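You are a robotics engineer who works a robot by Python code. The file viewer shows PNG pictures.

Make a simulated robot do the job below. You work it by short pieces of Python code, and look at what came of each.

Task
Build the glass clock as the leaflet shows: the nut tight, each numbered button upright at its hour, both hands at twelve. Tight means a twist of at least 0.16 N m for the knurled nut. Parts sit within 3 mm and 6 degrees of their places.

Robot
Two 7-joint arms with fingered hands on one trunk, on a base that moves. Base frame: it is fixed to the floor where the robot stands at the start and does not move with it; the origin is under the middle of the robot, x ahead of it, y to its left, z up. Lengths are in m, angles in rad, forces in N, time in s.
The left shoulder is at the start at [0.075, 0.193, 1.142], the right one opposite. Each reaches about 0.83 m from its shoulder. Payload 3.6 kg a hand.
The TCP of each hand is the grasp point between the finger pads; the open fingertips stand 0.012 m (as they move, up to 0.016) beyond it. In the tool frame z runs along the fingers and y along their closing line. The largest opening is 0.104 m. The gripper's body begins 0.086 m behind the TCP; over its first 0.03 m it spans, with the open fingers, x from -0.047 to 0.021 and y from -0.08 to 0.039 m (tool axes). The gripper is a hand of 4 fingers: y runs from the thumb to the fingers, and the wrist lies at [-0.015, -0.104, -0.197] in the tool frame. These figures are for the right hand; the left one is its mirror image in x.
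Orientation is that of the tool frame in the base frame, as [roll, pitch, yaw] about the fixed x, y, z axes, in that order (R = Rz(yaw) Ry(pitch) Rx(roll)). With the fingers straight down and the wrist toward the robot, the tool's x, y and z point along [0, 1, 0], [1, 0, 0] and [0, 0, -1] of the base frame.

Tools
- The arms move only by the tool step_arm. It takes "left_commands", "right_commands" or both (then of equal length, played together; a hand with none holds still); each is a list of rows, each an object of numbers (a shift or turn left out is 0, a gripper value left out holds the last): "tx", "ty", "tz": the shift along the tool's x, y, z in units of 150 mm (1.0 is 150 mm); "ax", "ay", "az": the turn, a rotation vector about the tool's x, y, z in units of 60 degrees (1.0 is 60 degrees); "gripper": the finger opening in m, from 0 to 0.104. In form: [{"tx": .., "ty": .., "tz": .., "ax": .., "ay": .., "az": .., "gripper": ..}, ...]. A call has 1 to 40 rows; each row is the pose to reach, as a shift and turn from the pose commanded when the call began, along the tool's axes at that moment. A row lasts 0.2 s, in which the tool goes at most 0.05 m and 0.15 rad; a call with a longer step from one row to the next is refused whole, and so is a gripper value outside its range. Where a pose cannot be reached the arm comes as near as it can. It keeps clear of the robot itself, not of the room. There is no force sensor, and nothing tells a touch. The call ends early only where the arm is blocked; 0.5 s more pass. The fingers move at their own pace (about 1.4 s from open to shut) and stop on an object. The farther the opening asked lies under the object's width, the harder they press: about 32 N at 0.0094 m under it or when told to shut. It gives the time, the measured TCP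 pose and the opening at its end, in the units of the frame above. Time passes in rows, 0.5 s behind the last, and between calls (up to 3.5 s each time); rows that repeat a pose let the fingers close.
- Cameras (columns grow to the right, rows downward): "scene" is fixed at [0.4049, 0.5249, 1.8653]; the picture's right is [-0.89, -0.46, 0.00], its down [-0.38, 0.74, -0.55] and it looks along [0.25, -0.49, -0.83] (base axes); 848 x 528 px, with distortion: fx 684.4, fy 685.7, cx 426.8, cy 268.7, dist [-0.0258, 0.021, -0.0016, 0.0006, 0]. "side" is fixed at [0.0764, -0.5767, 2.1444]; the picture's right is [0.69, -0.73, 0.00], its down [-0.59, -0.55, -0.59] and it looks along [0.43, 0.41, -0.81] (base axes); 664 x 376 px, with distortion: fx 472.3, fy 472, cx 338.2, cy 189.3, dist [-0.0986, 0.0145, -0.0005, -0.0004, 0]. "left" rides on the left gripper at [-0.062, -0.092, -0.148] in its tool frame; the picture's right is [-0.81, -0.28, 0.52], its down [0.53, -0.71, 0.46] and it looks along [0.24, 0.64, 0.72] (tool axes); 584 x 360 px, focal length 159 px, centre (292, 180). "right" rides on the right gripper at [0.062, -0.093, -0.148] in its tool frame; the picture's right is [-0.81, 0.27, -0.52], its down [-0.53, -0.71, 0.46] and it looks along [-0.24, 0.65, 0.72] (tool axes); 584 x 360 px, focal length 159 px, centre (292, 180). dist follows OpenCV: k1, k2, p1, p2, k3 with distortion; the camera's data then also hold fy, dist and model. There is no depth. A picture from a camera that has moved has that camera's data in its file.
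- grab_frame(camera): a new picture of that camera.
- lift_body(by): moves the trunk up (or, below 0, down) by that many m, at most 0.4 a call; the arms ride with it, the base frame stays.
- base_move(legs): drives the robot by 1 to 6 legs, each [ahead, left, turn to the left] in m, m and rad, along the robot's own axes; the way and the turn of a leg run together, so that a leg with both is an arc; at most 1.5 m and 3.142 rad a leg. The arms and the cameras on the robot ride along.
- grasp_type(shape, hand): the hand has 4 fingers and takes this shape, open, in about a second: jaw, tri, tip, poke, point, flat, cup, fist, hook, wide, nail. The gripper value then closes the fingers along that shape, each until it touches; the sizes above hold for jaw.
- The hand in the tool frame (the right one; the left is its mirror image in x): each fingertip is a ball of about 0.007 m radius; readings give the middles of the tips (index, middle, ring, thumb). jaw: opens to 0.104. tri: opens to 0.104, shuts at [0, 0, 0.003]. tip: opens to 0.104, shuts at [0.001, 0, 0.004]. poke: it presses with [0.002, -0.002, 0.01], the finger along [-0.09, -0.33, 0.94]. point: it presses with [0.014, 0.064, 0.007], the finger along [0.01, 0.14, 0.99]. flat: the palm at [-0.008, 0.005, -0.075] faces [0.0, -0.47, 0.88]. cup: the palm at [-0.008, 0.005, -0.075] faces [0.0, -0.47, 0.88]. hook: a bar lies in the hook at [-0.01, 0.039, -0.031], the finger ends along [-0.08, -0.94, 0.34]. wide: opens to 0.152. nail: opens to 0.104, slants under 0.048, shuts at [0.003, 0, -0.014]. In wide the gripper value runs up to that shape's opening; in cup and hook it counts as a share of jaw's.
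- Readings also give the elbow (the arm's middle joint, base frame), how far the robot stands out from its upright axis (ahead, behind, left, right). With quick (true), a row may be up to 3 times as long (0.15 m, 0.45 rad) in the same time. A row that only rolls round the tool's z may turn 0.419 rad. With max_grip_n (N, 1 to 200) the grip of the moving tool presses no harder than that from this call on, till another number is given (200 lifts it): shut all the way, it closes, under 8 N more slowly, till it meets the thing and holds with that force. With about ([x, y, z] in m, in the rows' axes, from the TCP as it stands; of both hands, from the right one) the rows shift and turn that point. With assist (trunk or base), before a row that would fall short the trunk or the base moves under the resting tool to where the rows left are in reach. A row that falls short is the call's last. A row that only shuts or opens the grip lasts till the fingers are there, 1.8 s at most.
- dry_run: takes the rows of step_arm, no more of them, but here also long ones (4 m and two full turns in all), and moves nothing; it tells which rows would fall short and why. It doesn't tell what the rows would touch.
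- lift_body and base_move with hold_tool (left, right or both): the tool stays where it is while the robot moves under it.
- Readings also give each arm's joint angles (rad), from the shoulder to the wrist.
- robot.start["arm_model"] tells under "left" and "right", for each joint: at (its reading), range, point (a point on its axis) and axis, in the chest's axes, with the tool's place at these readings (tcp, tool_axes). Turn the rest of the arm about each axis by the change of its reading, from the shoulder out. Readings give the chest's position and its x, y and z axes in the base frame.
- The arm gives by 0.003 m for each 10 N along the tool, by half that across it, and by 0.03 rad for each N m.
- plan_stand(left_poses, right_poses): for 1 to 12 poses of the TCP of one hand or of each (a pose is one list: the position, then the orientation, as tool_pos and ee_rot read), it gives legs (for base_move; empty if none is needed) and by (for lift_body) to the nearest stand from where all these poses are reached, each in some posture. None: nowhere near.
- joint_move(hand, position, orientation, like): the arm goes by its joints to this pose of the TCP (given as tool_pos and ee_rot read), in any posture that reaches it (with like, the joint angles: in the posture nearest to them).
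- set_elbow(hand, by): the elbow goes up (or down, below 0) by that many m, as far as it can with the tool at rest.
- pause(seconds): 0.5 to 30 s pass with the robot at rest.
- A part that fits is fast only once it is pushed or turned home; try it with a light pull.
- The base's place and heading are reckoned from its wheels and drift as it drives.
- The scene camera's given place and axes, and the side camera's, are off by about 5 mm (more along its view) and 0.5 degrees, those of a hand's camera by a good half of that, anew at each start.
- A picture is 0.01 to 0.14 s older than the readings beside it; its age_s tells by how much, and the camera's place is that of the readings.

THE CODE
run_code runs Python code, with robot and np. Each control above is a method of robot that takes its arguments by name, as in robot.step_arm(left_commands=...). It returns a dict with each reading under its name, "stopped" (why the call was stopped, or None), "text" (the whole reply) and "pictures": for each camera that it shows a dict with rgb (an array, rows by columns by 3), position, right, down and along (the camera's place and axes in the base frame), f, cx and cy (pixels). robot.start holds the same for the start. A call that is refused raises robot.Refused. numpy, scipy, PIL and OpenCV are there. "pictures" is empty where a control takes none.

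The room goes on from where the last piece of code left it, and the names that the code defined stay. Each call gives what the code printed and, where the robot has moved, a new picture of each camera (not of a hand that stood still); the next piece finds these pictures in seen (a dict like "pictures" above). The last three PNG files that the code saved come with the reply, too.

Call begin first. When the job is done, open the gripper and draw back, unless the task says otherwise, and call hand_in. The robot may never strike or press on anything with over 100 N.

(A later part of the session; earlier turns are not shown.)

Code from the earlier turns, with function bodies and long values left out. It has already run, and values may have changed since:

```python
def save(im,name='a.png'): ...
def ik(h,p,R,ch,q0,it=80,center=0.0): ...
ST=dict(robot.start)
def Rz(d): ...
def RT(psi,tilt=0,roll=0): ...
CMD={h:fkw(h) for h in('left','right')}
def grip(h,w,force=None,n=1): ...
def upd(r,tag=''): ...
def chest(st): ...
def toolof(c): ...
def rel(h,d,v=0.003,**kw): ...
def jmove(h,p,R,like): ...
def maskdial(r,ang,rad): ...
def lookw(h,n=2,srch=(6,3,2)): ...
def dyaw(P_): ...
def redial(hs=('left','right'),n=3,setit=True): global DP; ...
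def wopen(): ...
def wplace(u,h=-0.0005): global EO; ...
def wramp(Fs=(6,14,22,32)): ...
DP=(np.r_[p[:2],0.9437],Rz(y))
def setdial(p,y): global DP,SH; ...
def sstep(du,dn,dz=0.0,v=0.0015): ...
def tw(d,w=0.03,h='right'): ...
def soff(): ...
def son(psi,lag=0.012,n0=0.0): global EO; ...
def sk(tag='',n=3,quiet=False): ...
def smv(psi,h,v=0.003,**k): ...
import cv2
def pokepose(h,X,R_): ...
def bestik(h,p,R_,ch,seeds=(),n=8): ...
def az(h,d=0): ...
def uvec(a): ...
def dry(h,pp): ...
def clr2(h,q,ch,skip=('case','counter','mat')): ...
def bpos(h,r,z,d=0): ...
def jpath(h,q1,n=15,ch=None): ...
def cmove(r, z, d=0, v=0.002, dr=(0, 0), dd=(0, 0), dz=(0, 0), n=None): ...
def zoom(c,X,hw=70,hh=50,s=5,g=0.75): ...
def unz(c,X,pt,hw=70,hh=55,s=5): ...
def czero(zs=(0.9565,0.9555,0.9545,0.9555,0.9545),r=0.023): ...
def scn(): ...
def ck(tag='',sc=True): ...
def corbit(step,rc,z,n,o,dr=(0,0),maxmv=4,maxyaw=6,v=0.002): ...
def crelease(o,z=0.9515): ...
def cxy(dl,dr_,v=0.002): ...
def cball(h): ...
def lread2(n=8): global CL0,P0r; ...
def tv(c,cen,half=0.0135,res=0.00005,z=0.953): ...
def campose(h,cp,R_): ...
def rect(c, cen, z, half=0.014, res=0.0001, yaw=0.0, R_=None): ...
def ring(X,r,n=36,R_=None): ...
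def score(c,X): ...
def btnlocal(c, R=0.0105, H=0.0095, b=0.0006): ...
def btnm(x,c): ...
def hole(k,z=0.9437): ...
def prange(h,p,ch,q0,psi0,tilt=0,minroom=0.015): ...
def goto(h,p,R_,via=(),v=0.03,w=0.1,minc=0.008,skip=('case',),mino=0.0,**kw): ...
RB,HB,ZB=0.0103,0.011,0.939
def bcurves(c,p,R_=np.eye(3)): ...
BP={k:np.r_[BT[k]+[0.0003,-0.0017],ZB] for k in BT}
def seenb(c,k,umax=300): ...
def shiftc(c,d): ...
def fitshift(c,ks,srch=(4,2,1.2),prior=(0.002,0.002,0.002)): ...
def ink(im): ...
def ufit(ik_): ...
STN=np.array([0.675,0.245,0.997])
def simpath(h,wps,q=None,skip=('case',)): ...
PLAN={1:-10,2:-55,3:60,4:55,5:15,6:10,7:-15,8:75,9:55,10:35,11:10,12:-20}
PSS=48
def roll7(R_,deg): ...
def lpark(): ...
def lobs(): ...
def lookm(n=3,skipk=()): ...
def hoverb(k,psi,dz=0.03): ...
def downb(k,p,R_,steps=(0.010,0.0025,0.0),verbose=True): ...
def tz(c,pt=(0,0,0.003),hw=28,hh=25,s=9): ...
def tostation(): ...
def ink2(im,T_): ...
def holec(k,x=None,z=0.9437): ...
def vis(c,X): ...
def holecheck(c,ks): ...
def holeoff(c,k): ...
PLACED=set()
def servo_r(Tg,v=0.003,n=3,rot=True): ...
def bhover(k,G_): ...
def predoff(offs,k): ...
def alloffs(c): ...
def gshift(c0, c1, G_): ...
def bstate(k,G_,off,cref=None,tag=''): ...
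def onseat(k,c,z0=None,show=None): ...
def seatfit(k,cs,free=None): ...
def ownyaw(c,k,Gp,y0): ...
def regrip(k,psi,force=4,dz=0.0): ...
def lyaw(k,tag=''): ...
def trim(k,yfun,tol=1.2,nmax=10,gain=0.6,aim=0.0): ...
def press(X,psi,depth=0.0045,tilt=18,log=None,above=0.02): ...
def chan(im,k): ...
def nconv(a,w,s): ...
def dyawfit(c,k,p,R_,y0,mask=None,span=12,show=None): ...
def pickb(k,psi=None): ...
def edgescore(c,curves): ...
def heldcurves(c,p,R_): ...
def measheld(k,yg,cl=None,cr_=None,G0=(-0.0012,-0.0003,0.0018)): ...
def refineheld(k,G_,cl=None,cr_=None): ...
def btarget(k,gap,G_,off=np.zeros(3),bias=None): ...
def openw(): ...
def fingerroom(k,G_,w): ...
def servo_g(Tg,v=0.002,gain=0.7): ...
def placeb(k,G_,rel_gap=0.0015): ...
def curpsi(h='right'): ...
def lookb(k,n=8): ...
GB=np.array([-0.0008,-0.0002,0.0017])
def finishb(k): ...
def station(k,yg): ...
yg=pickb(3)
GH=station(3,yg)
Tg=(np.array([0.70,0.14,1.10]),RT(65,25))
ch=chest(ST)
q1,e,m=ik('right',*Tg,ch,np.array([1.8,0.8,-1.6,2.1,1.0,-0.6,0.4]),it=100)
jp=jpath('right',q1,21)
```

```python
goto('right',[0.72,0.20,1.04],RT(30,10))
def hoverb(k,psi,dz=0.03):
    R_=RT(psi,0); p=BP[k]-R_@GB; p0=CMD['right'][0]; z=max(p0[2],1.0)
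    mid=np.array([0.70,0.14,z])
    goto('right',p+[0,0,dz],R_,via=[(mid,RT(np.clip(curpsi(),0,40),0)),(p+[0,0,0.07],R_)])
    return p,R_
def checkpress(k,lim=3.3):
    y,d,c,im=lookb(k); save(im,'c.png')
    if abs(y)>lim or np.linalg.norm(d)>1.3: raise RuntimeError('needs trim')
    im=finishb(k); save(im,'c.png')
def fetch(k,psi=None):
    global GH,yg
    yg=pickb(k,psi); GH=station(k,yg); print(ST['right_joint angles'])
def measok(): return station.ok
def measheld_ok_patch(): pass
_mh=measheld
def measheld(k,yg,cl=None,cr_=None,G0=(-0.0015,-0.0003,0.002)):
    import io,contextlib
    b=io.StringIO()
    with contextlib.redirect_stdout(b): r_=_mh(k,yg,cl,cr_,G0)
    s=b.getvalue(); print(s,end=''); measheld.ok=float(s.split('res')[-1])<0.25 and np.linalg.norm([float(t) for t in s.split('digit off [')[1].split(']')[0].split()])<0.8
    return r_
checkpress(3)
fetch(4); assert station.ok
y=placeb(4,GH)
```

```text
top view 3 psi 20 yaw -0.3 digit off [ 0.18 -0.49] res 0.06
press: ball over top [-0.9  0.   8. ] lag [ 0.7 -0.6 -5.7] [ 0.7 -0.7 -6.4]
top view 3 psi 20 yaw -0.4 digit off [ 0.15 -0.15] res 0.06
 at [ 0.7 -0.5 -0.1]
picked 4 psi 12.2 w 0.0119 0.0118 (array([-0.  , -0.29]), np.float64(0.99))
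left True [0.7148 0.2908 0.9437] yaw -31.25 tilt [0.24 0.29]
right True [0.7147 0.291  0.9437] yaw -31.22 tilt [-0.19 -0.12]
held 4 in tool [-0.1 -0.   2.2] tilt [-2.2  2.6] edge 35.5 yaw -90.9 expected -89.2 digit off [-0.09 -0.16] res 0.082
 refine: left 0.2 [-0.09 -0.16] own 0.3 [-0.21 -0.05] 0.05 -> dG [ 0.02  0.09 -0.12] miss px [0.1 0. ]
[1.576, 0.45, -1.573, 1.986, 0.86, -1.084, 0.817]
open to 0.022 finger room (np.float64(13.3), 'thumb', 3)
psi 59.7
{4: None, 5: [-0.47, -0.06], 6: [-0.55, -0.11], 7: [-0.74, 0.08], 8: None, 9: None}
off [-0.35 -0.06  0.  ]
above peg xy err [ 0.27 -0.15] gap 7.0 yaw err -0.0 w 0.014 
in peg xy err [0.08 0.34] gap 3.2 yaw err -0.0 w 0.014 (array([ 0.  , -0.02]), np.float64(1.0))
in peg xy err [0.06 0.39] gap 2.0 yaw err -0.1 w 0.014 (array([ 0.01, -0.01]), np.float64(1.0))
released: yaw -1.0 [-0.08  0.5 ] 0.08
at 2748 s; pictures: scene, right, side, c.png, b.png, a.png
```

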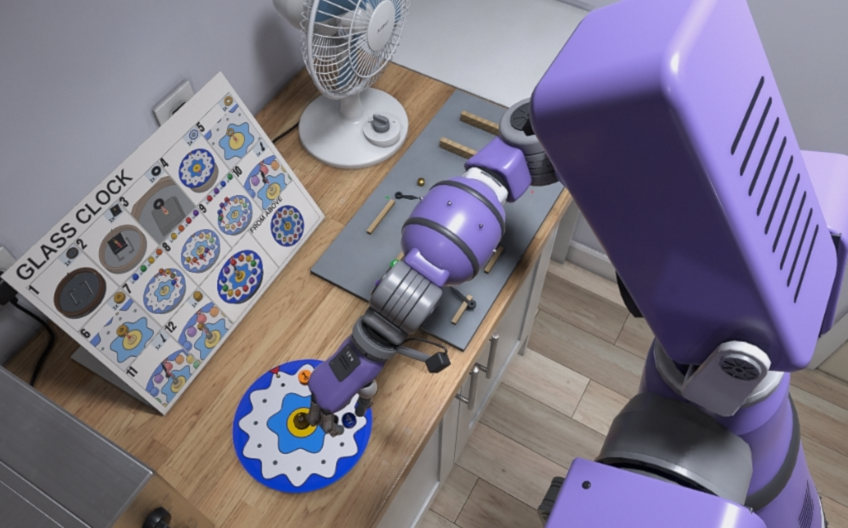

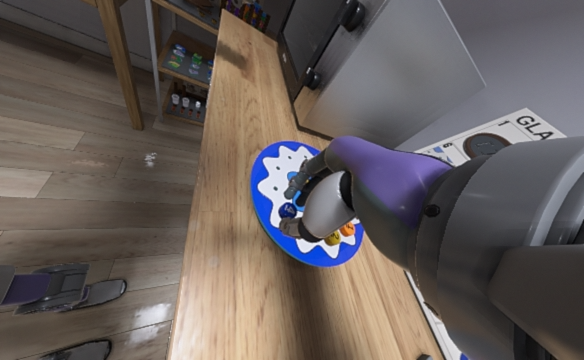

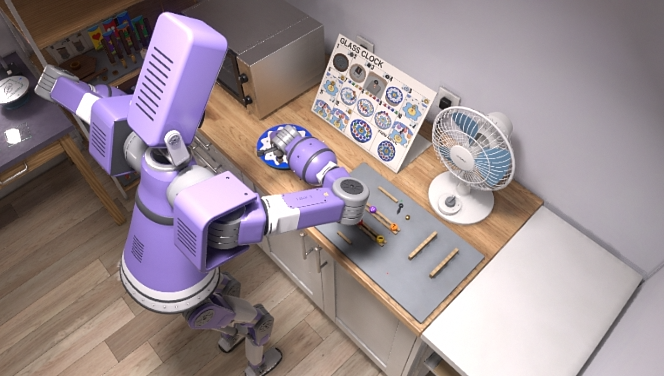

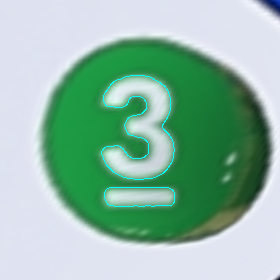

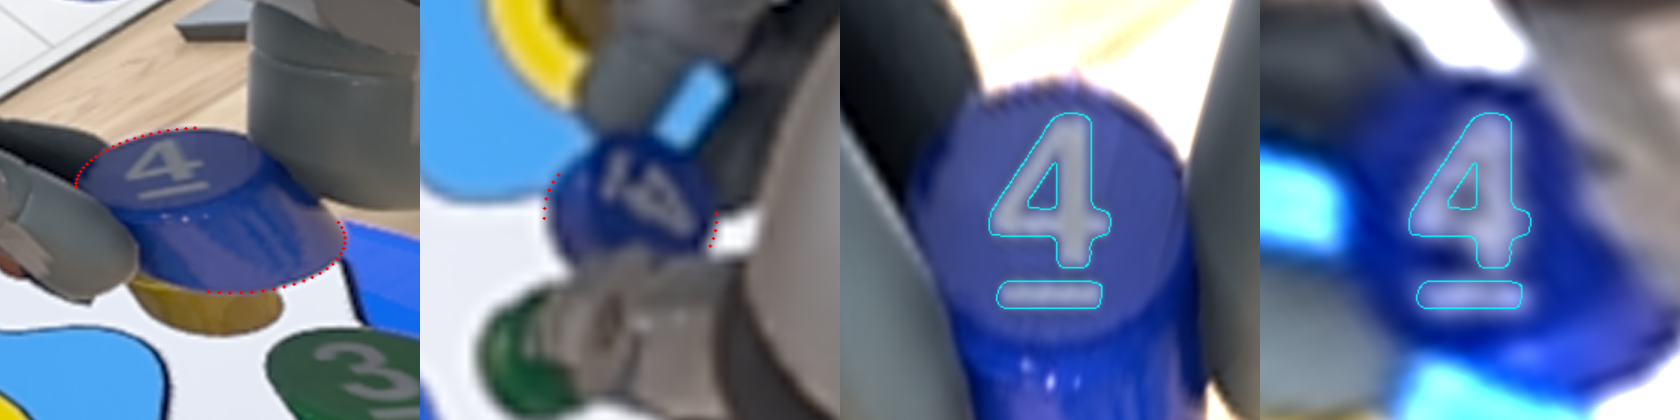

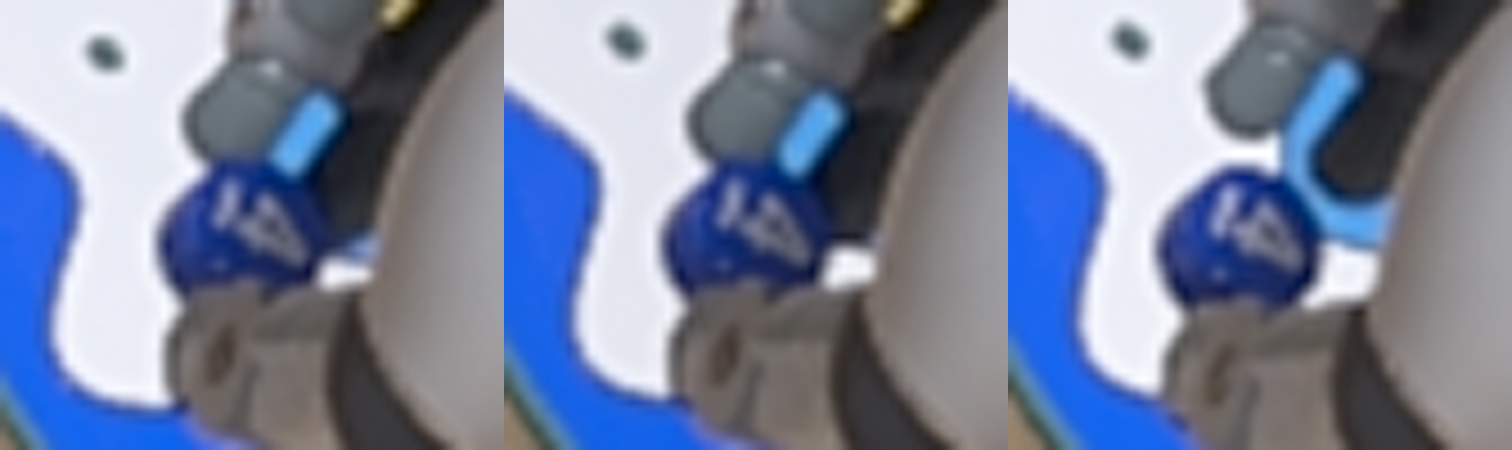

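```python
checkpress(4)
fetch(5); assert station.ok
y=placeb(5,GH)
```

```text
top view 4 psi 20 yaw -0.2 digit off [-0.19  0.24] res 0.04
press: ball over top [-1.1  0.2  7. ] lag [-0.4 -0.6 -5. ] [-0.1 -0.9 -5.2]
top view 4 psi 20 yaw -0.3 digit off [-0.19 -0.08] res 0.04
 at [ 0.9 -0.5  0. ]
picked 5 psi 71.4 w 0.0127 0.0137 (array([0.01, 0.09]), np.float64(1.0))
left True [0.7153 0.2907 0.9436] yaw -31.22 tilt [0.29 0.17]
right True [0.7145 0.2908 0.9441] yaw -31.24 tilt [-0.11  0.05]
held 5 in tool [ 0.6 -0.5  3.2] tilt [-0.2 -1.6] edge 39.0 yaw -48.2 expected -49.2 digit off [-0.18 -0.24] res 0.084
 refine: left -0.1 [-0.19 -0.24] own -3.6 [-0.32  0.04] 0.05 -> dG [ 0.25  0.23 -0.12] miss px [0.32 0.  ]
[1.457, 0.442, -1.442, 1.984, 0.833, -1.175, 0.73]
open to 0.0226 finger room (np.float64(14.3), 'middle', 4)
psi 17.0
{5: None, 6: [0.12, -0.74], 7: [-0.03, -0.49], 8: [0.06, -0.25], 9: [0.14, -0.29], 10: [0.06, -0.17], 11: None}
off [ 0.25 -0.63  0.  ]
above peg xy err [ 0.75 -0.17] gap 6.3 yaw err 0.1 w 0.0124 
in peg xy err [ 0.08 -0.13] gap 4.7 yaw err 0.2 w 0.0124 (array([ 0., -0.]), np.float64(1.0))
in peg xy err [-0.12 -0.28] gap 2.0 yaw err 0.2 w 0.0123 (array([ 0.01, -0.1 ]), np.float64(1.0))
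released: yaw -1.5 [ 0.64 -0.12] 0.1
at 2798 s; pictures: scene, right, side, c.png, b.png, a.png
```

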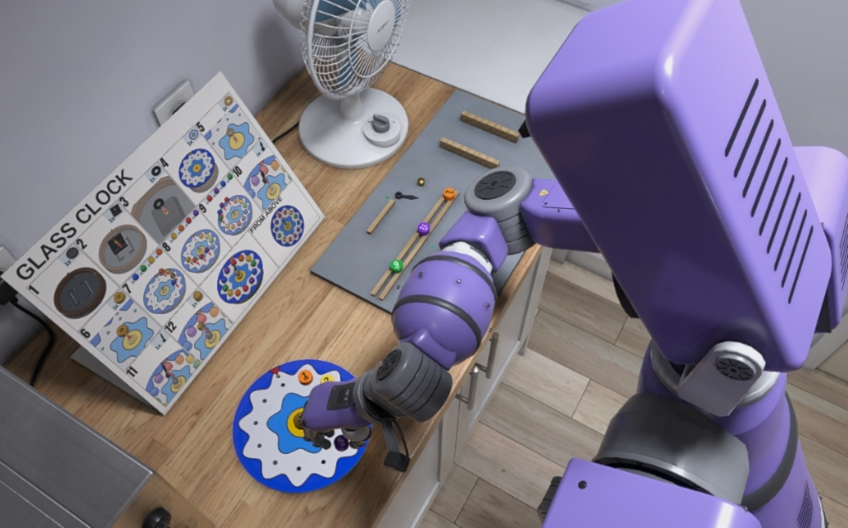

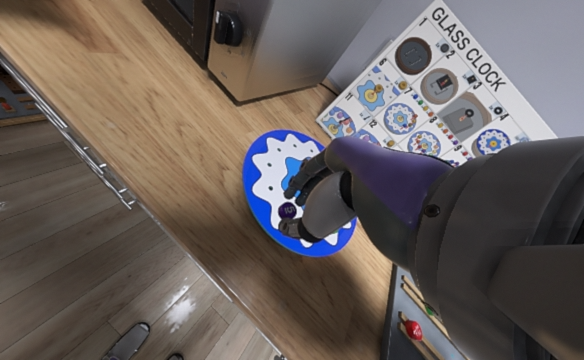

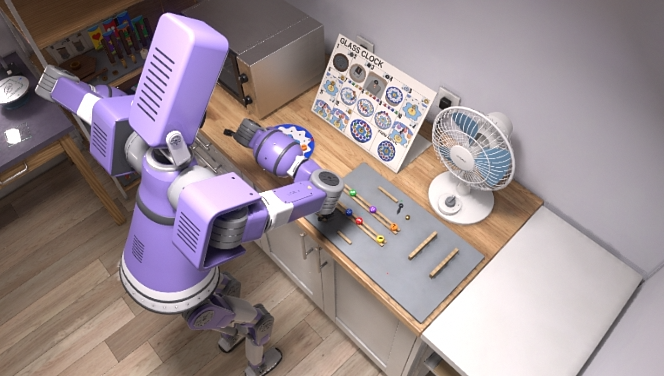

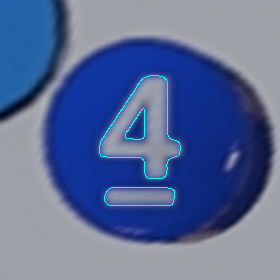

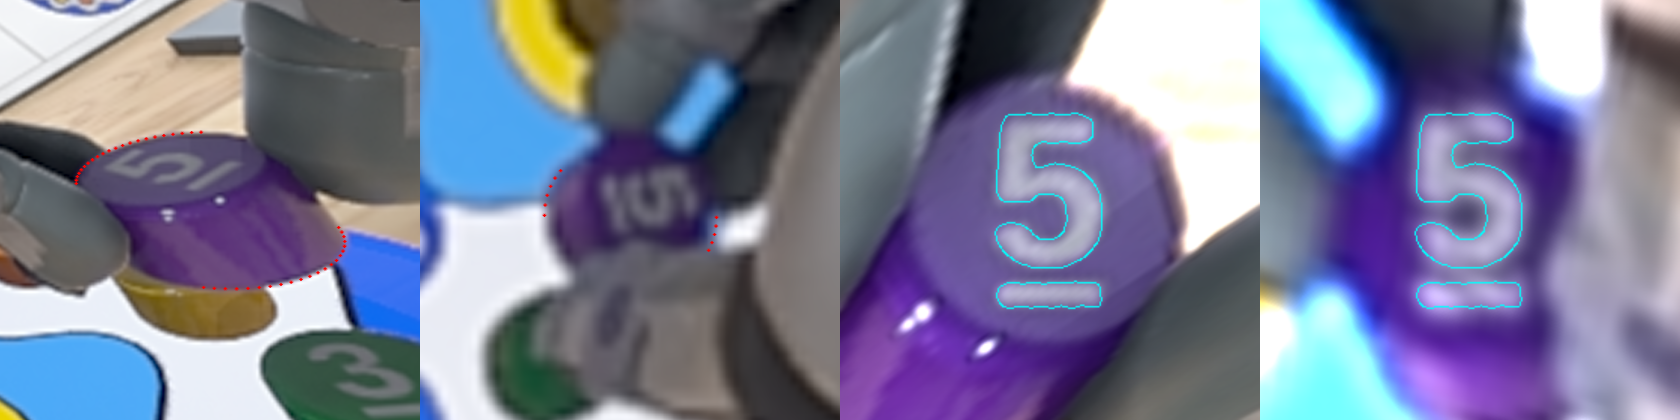

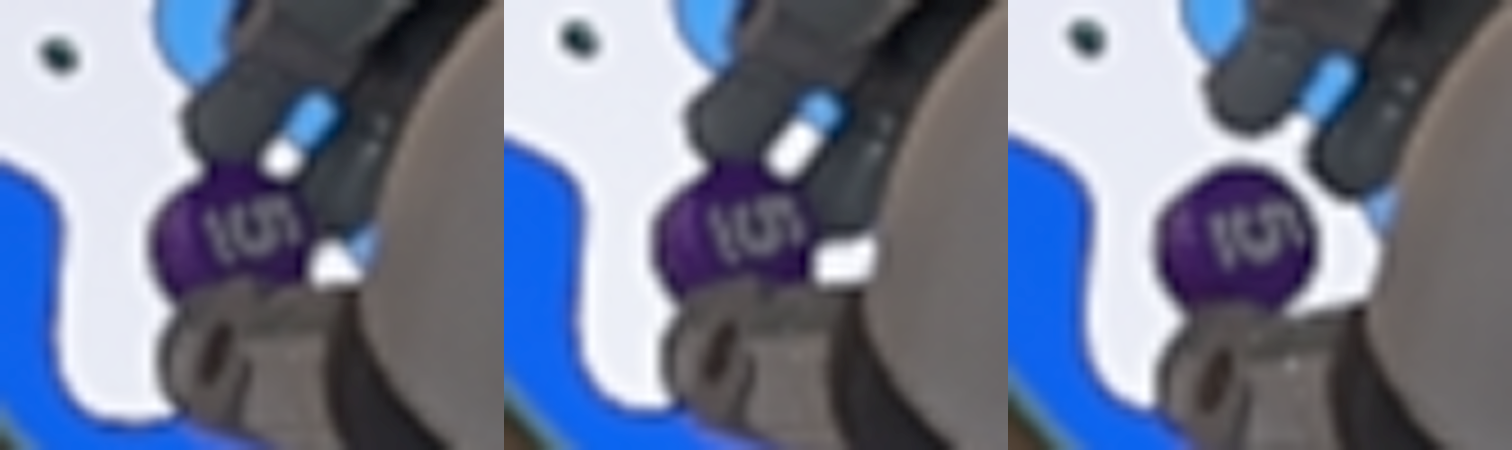

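```python
GB[2]=0.0013
checkpress(5)
fetch(6); assert station.ok
y=placeb(6,GH)
```

```text
top view 5 psi 20 yaw -1.4 digit off [ 0.41 -0.27] res 0.04
press: ball over top [-0.7  0.2  7.3] lag [ 0.4 -0.9 -4.5] [ 1.1 -0.7 -5.6]
top view 5 psi 20 yaw -1.3 digit off [ 0.36 -0.09] res 0.04
 at [-0.   1.2  0.1]
picked 6 psi -32.5 w 0.0151 0.0151 (array([0.07, 0.13]), np.float64(0.99))
left True [0.7155 0.2908 0.9435] yaw -31.12 tilt [0.31 0.16]
right True [0.7144 0.2906 0.944 ] yaw -31.29 tilt [ 0.25 -0.05]
held 6 in tool [-1.4  0.4  2.3] tilt [-0.5 -0.1] edge 37.9 yaw -43.8 expected -44.2 digit off [-0.09 -0.14] res 0.078
 refine: left -0.1 [-0.11 -0.14] own 0.2 [-0.33  0.11] 0.06 -> dG [ 0.35  0.11 -0.16] miss px [0.22 0.  ]
[1.543, 0.45, -1.541, 1.986, 0.848, -1.105, 0.794]
open to 0.022 finger room (np.float64(10.4), 'thumb', 5)
psi 12.7
{6: None, 7: [-0.14, -0.39], 8: [0.01, -0.34], 9: None, 10: None}
off [-0.05 -0.38  0.  ]
above peg xy err [ 0.51 -0.04] gap 7.3 yaw err 0.0 w 0.0127 
in peg xy err [0.56 0.14] gap 4.0 yaw err 0.0 w 0.0128 (array([ 0.14, -0.1 ]), np.float64(0.99))
in peg xy err [0.91 0.52] gap 3.2 yaw err 0.0 w 0.0149 (array([ 0.86, -0.2 ]), np.float64(0.98))
Traceback (most recent call last):
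  File "code355", line 4, in <module>
    y=placeb(6,GH)
  File "code345", line 27, in placeb
    assert np.linalg.norm(sh[0])<0.8
           ^^^^^^^^^^^^^^^^^^^^^^^^^
AssertionError
at 2847 s; pictures: scene, right, side, c.png, a.png, b.png
```

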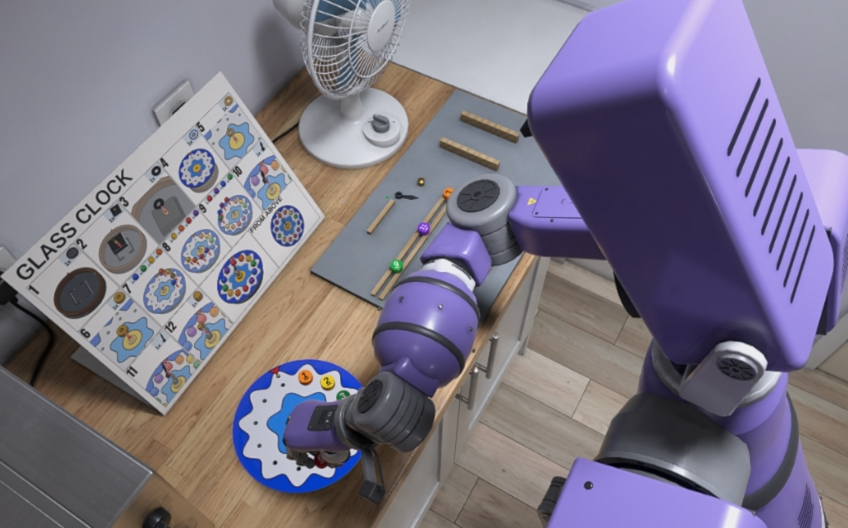

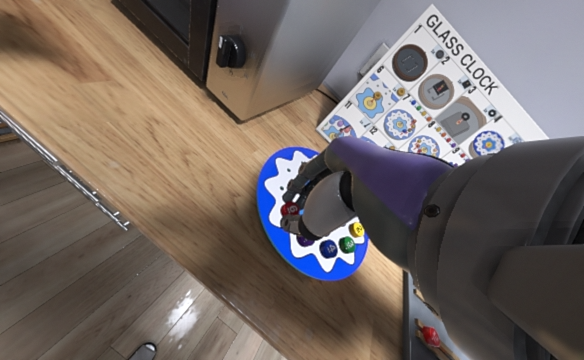

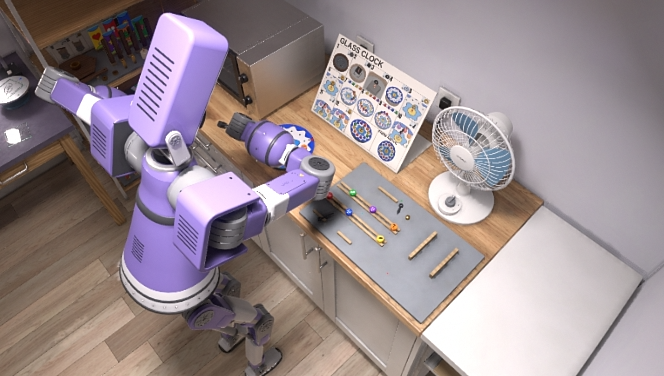

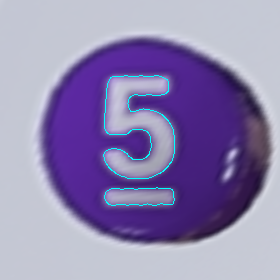

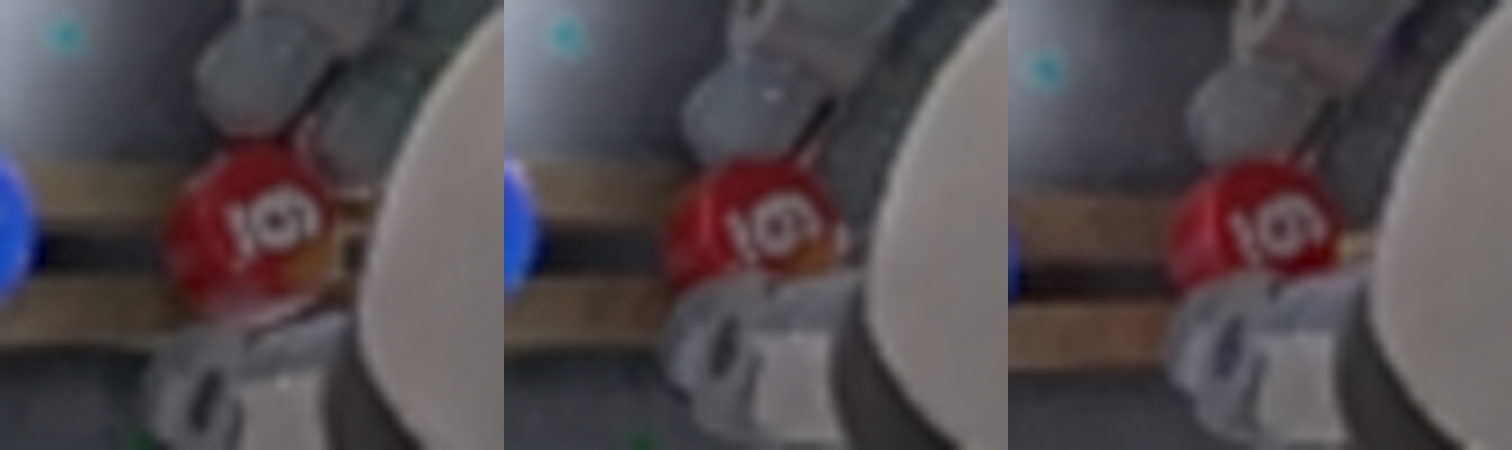

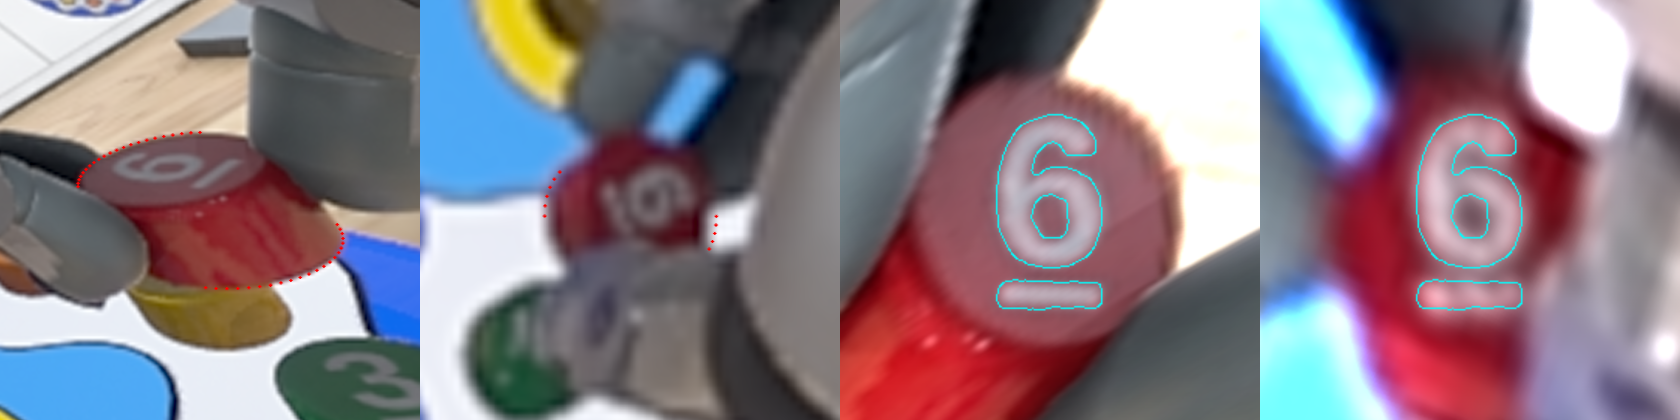

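```python
rel('right',[0,0,0.004],0.001); rel('right',[0,0,0.038],0.006)
def restation(k,yg):
    goto('right',STN,RT(PSS,0),via=[(np.r_[CMD['right'][0][:2],0.999],CMD['right'][1])],v=0.015,w=0.09); lobs()
    cl,cr_=lookw('left',8),lookw('right',8)
    G_,img=measheld(k,yg,cl,cr_); dG,im=refineheld(k,G_,cl,cr_); save(np.hstack([img,cv2.resize(im[:,280:],(420,420))]),'b.png')
    station.ok=measheld.ok and np.linalg.norm(dG)<0.0012
    return (G_[0]+0.6*dG,G_[1])
GH=restation(6,-44); print(station.ok,ST['right_grip_width'])
```

```text
held 6 in tool [-1.3  0.7  2.1] tilt [-0.1  1.5] edge 36.9 yaw -44.9 expected -44 digit off [-0.17 -0.12] res 0.081
 refine: left -0.1 [-0.18 -0.14] own -1.3 [-0.31  0.23] 0.06 -> dG [ 0.37  0.12 -0.09] miss px [0.41 0.14]
True 0.0149
at 2855 s; pictures: scene, right, left, side, b.png
```

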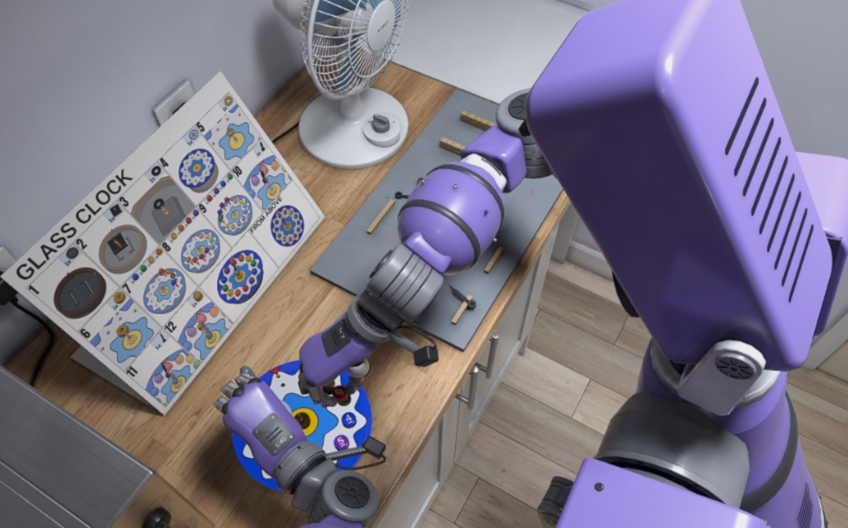

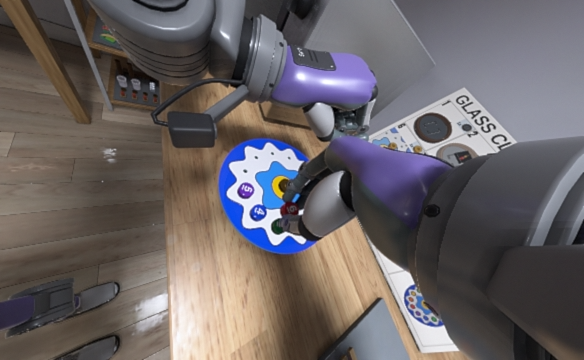

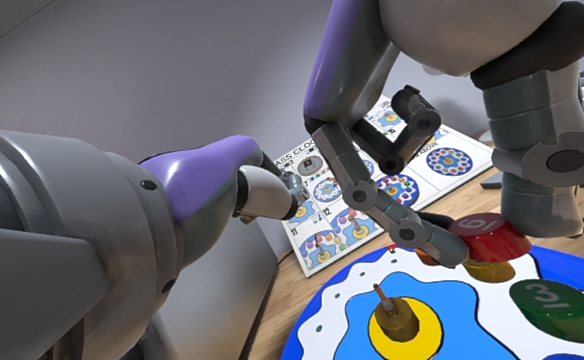

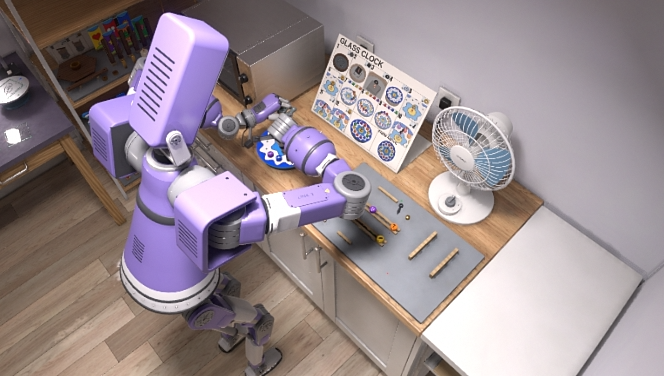

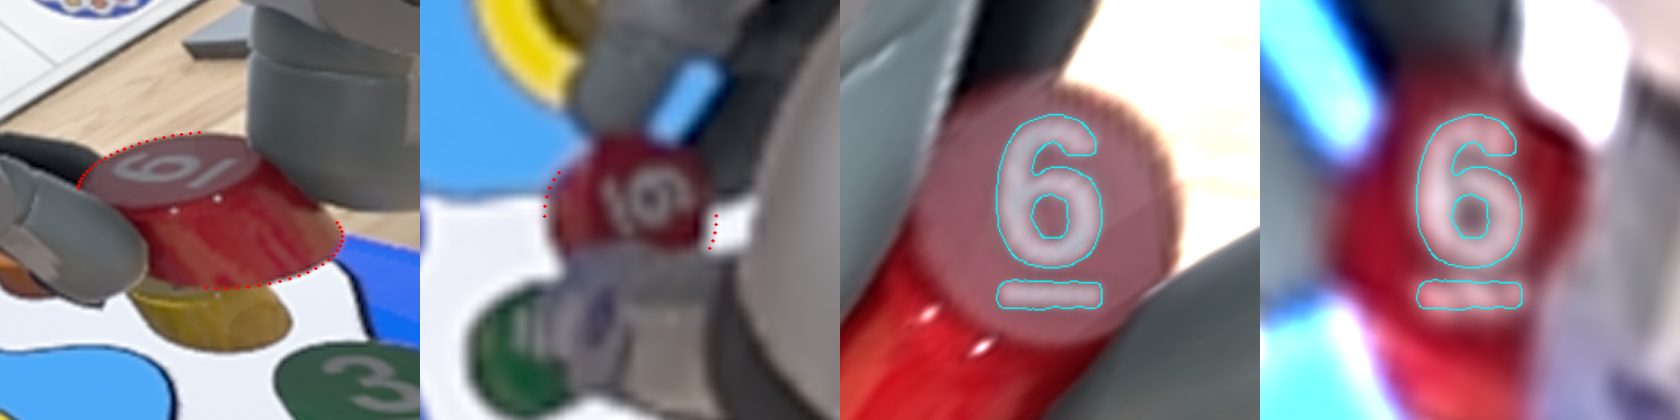

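```python
def bhover(k,G_):
    lpark()
    Tg=btarget(k,0.033,G_); psi=np.degrees(np.arctan2(Tg[1][1,1],Tg[1][0,1])); print('psi',round(psi,1))
    side=(Tg[0]+Tg[1]@np.array([-0.012,0.004,0]),Tg[1])
    goto('right',*side,via=[(np.r_[side[0][:2],0.999],Tg[1])],v=0.015,w=0.09)
    c=lookw('right',8); offs={j:holeoff(c,j) for j in range(1,13) if j not in PLACED and (j==k or vis(c,holec(j)))}
    print({j:np.round(o_[:2]*1e3,2).tolist() for j,o_ in offs.items() if o_ is not None})
    servo_r(btarget(k,0.022,G_),v=0.005)
    return c,offs
def insertb(k,G_,off,rel_gap=0.0016):
    servo_r(btarget(k,0.009,G_,off),v=0.004)
    cref=None
    for d in ([0,0],[-0.5,0],[0.5,0.5],[0,-0.7],[-0.7,0.7],[0.9,0]):
        of=off+np.r_[d,0]*1e-3
        for it in range(6):
            servo_g(btarget(k,0.0062-0.0002*it,G_,of),gain=0.65); c=lookw('right',3); e=toolof(c)[0]-btarget(k,0.0055,G_,of)[0]
            if np.linalg.norm(e[:2])<0.00025: break
        cref=bstate(k,G_,of,tag='above(%d)'%it); e=toolof(cref)[0]-btarget(k,rel_gap,G_,of)[0]; hit=False
        for it in range(7):
            rel('right',[-0.55*e[0],-0.55*e[1],-min(0.0013,e[2]+0.0003)],0.0015); c=bstate(k,G_,of,cref,' in'); sh=gshift(cref,c,G_)
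            e=toolof(c)[0]-btarget(k,rel_gap,G_,of)[0]
            if np.linalg.norm(sh[0])>0.5 and e[2]>0.0008: hit=True; break
            if e[2]<0.0005: return cref,c
        print('missed'); rel('right',[0,0,0.0035],0.001)
    raise RuntimeError('not in')
def placeb(k,G_):
    w=openw(); fr=fingerroom(k,G_,w); print('open to',round(w,4),'finger room',fr); assert fr[0]>-0.5
    c,offs=bhover(k,G_); off=predoff(offs,k)
    if offs.get(k) is not None: off=0.5*(off+offs[k])
    print('off',np.round(off*1e3,2))
    cref,c=insertb(k,G_,off)
    grip('right',w,n=7); c1=lookw('right',6); PLACED.add(k); maskdial(0.066,-30*k,0.016)
    T_=toolof(c1); hd=T_[1][:,1]; mk=lambda pc,Ry_,U,V: ((Ry_[:,0]@hd)*(-V)+(-Ry_[:,1]@hd)*U)>-6.0
    y,d,res=dyawfit(c1,k,holec(k)+off+[0,0,HB+0.0003],Rz(dyaw(DP)),0,mask=mk); print('released: yaw',round(y,1),np.round(d,2),round(res,2))
    save(np.hstack([tz(cref),tz(c),tz(c1)]),'a.png')
    return y
y=placeb(6,GH)
```

```text
open to 0.022 finger room (np.float64(10.0), 'thumb', 5)
psi 13.7
{6: [-0.18, -0.43], 7: [-0.18, -0.22], 8: [-0.09, -0.12], 9: [-0.18, -0.15]}
off [-0.16 -0.41  0.  ]
above(3) peg xy err [-0.13 -0.02] gap 5.3 yaw err 0.1 w 0.014 
 in peg xy err [0.6  0.45] gap 5.0 yaw err 0.1 w 0.014 (array([-0., -0.]), np.float64(1.0))
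 in peg xy err [0.47 0.35] gap 3.5 yaw err 0.1 w 0.0133 (array([ 0.43, -0.08]), np.float64(0.97))
 in peg xy err [0.13 0.22] gap 1.3 yaw err 0.1 w 0.013 (array([0.38, 0.17]), np.float64(0.96))
released: yaw 0.3 [ 0.03 -0.1 ] 0.07
at 2869 s; pictures: scene, right, left, side, a.png
```

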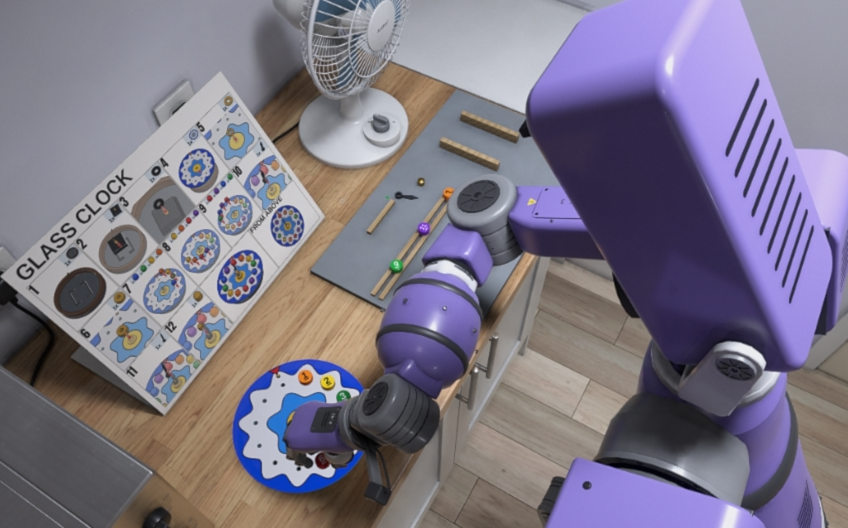

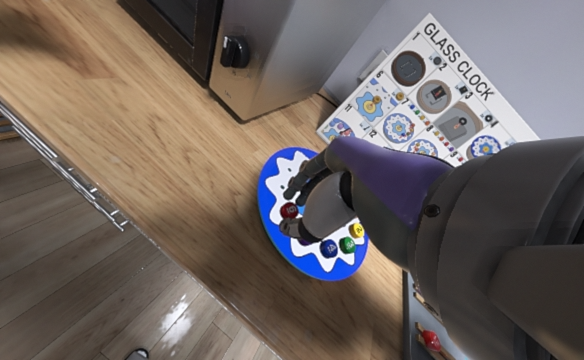

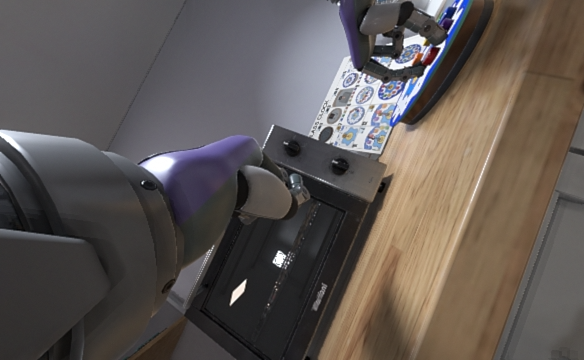

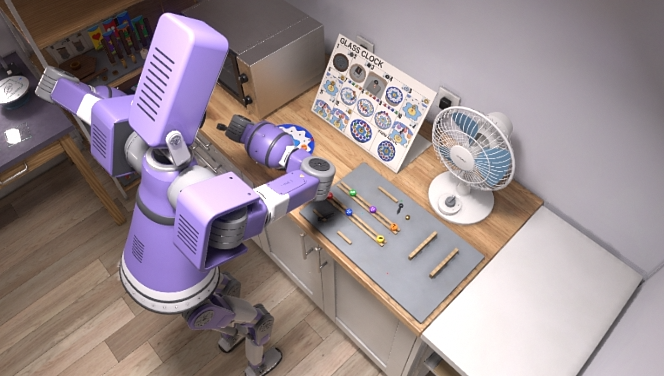

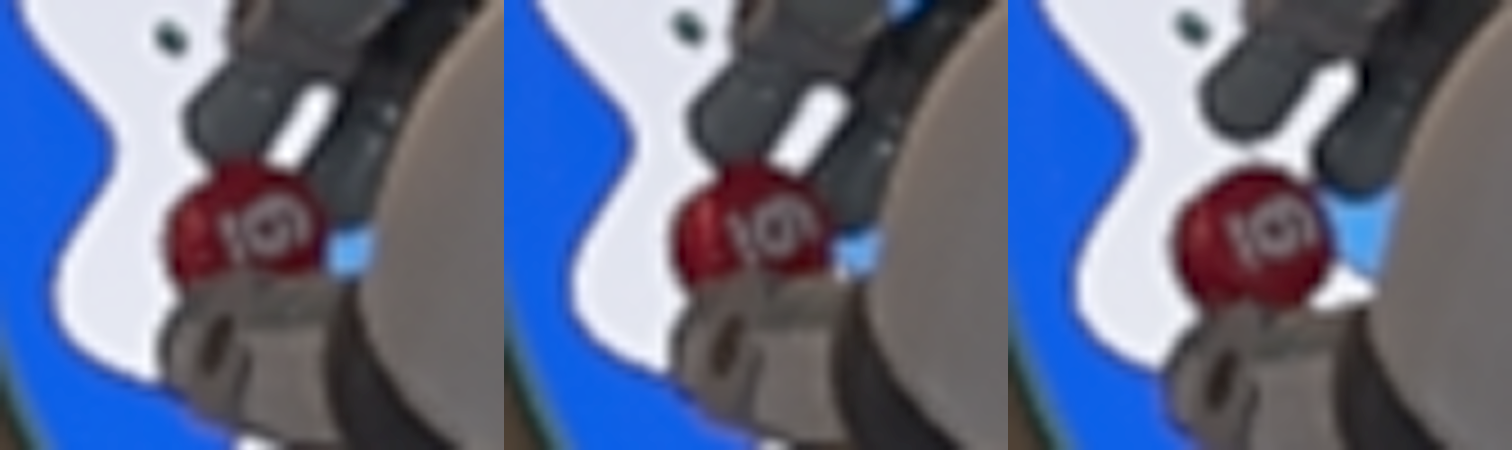

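```python
checkpress(6)
fetch(7); assert station.ok
y=placeb(7,GH)
```

```text
top view 6 psi 20 yaw 2.5 digit off [ 0.12 -0.33] res 0.04
press: ball over top [-1.2 -0.1  7.5] lag [ 0.2 -0.6 -5.1] [ 1.2 -0.3 -5.4]
top view 6 psi 20 yaw 2.7 digit off [ 0.12 -0.02] res 0.04
 at [-0.4 -0.1  0.6]
picked 7 psi 41.7 w 0.0145 0.0146 (array([-0.04,  0.05]), np.float64(0.99))
left True [0.7154 0.2908 0.9436] yaw -31.14 tilt [0.33 0.12]
right True [0.7138 0.2901 0.9452] yaw -31.11 tilt [ 0.03 -0.24]
dial updated [0.7146 0.2905 0.9437] yaw -31.12 tilt [ 0. -0.]
held 7 in tool [-1.8 -0.8  2.1] tilt [0.7 0.5] edge 35.1 yaw -23.9 expected -19.2 digit off [ 0.17 -0.01] res 0.061
 refine: left 0.1 [ 0.16 -0.02] own 1.9 [-0.3 -0. ] 0.08 -> dG [ 0.41 -0.08 -0.31] miss px [0. 0.]
[1.639, 0.443, -1.641, 1.983, 0.871, -1.045, 0.862]
open to 0.022 finger room (np.float64(7.7), 'thumb', 6)
psi -7.2
{7: [0.23, 0.07], 8: [0.4, 0.13], 9: [0.43, 0.19]}
off [0.26 0.07 0.  ]
above(2) peg xy err [0.08 0.02] gap 4.8 yaw err 0.1 w 0.0142 
 in peg xy err [-0.43 -0.04] gap 3.8 yaw err 0.1 w 0.0142 (array([-0.  , -0.01]), np.float64(1.0))
 in peg xy err [-0.21  0.36] gap 3.1 yaw err 0.1 w 0.0142 (array([-0.03,  0.02]), np.float64(0.99))
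 in peg xy err [0.18 0.09] gap 1.4 yaw err 0.1 w 0.0145 (array([-0.15,  0.16]), np.float64(0.95))
released: yaw 0.6 [-0.1  -0.64] 0.08
at 2920 s; pictures: scene, right, side, c.png, b.png, a.png
```

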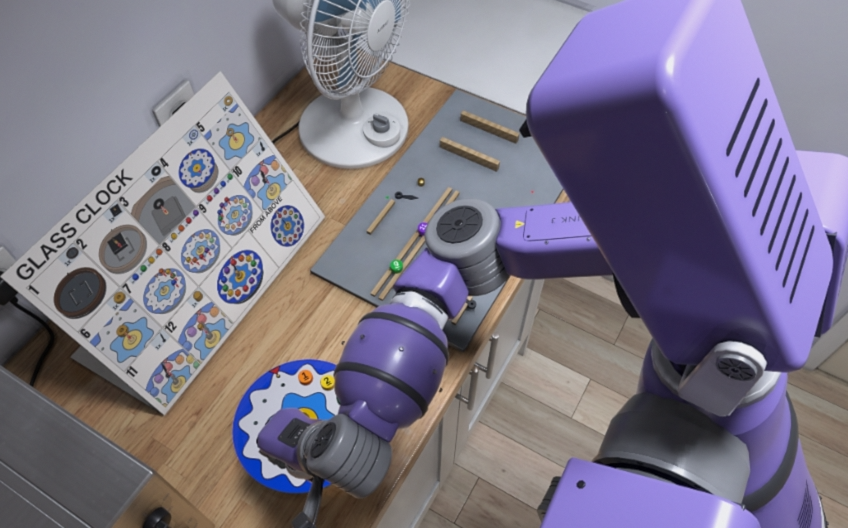

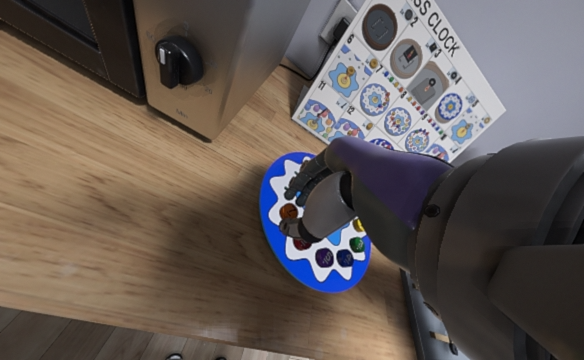

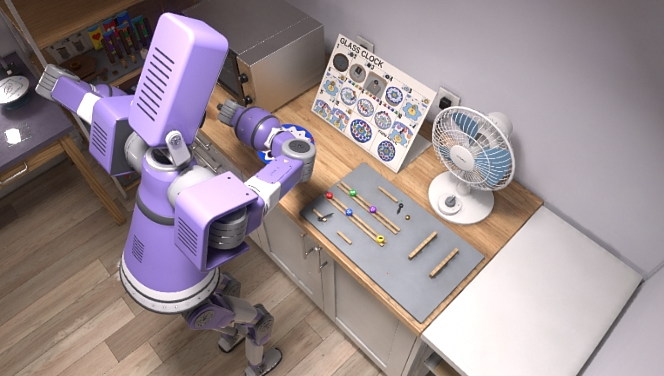

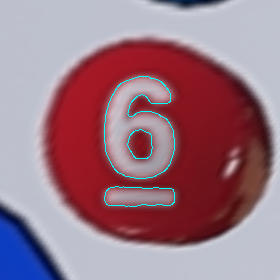

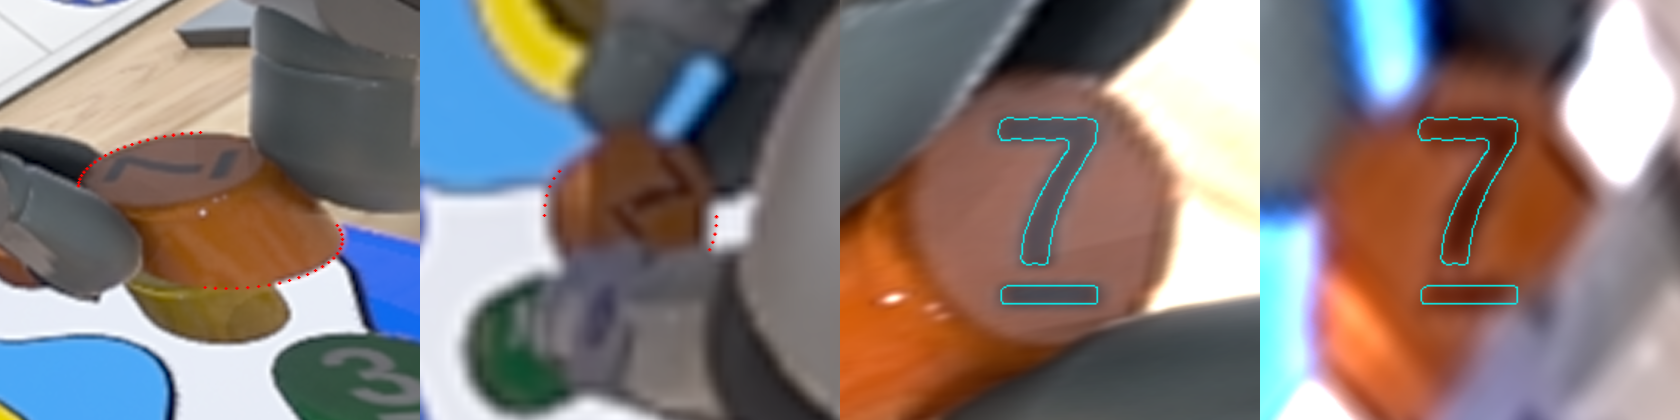

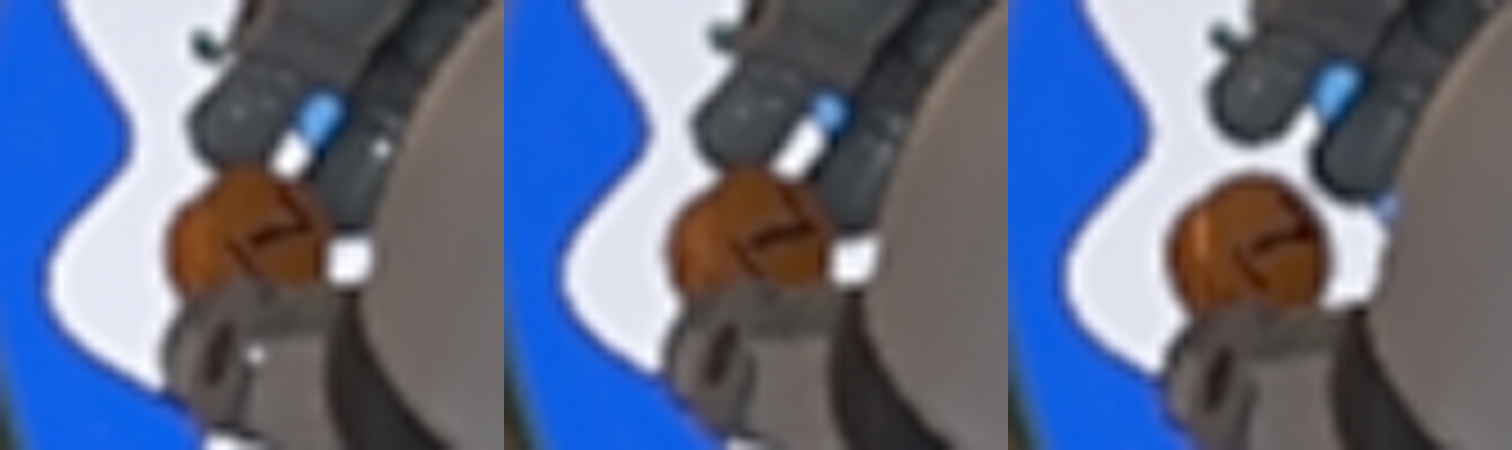

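```python
setdial(np.array([0.7149,0.2908,0.9437]),-31.18); PLAN[8]=62
def station(k,yg):
    tostation()
    import io,contextlib
    with contextlib.redirect_stdout(io.StringIO()): pd_,yd=redial(hs=('left',),setit=False)
    print('dial (left cam)',np.round(pd_,4),round(yd,2))
    assert np.linalg.norm(pd_[:2]-DP[0][:2])<0.0013 and abs(yd-dyaw(DP))<0.6
    cl,cr_=lookw('left',8),lookw('right',8)
    G_,img=measheld(k,yg,cl,cr_); dG,im=refineheld(k,G_,cl,cr_); save(np.hstack([img,cv2.resize(im[:,280:],(420,420))]),'b.png')
    station.ok=measheld.ok and np.linalg.norm(dG)<0.0012
    return (G_[0]+0.6*dG,G_[1])
checkpress(7)
fetch(8); assert station.ok
y=placeb(8,GH)
```

```text
top view 7 psi 20 yaw 0.9 digit off [-0.1  -0.31] res 0.02
press: ball over top [-0.9  0.8  7.6] lag [ 1.2 -0.5 -5.6] [ 1.7 -1.3 -7.6]
top view 7 psi 20 yaw 0.5 digit off [ 0.07 -0.08] res 0.03
 at [-0.1 -0.1  0.6]
picked 8 psi 53.8 w 0.0124 0.0121 (array([-0.24, -0.03]), np.float64(0.98))
dial (left cam) [0.715  0.2909 0.9437] -31.25
held 8 in tool [-1.7 -0.7  2.5] tilt [0.9 0.8] edge 38.2 yaw -96.4 expected -96.2 digit off [-0.09  0.02] res 0.061
 refine: left 0.0 [-0.1   0.03] own -2.0 [ 0.05 -0.14] 0.08 -> dG [-0.23  0.09  0.18] miss px [0.1 0. ]
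[1.644, 0.44, -1.66, 1.974, 0.874, -1.025, 0.86]
open to 0.022 finger room (np.float64(4.3), 'thumb', 7)
psi 65.2
{8: [-0.0, 0.5], 10: [0.07, 0.32], 11: [0.15, 0.24], 12: [0.24, 0.05]}
off [0.04 0.44 0.  ]
above(1) peg xy err [ 0.15 -0.13] gap 5.3 yaw err -0.0 w 0.0151 
 in peg xy err [ 0.31 -0.17] gap 5.7 yaw err -0.1 w 0.0151 (array([0.01, 0.  ]), np.float64(1.0))
 in peg xy err [-0.31  0.88] gap 3.9 yaw err -0.0 w 0.0151 (array([0.  , 0.01]), np.float64(1.0))
 in peg xy err [-0.67  0.41] gap 2.5 yaw err -0.1 w 0.0152 (array([ 0.01, -0.  ]), np.float64(1.0))
 in peg xy err [-0.06 -0.01] gap 1.7 yaw err -0.0 w 0.0158 (array([-0.14,  0.14]), np.float64(0.96))
released: yaw -1.0 [-0.11 -0.08] 0.09
at 2973 s; pictures: scene, right, side, c.png, b.png, a.png
```

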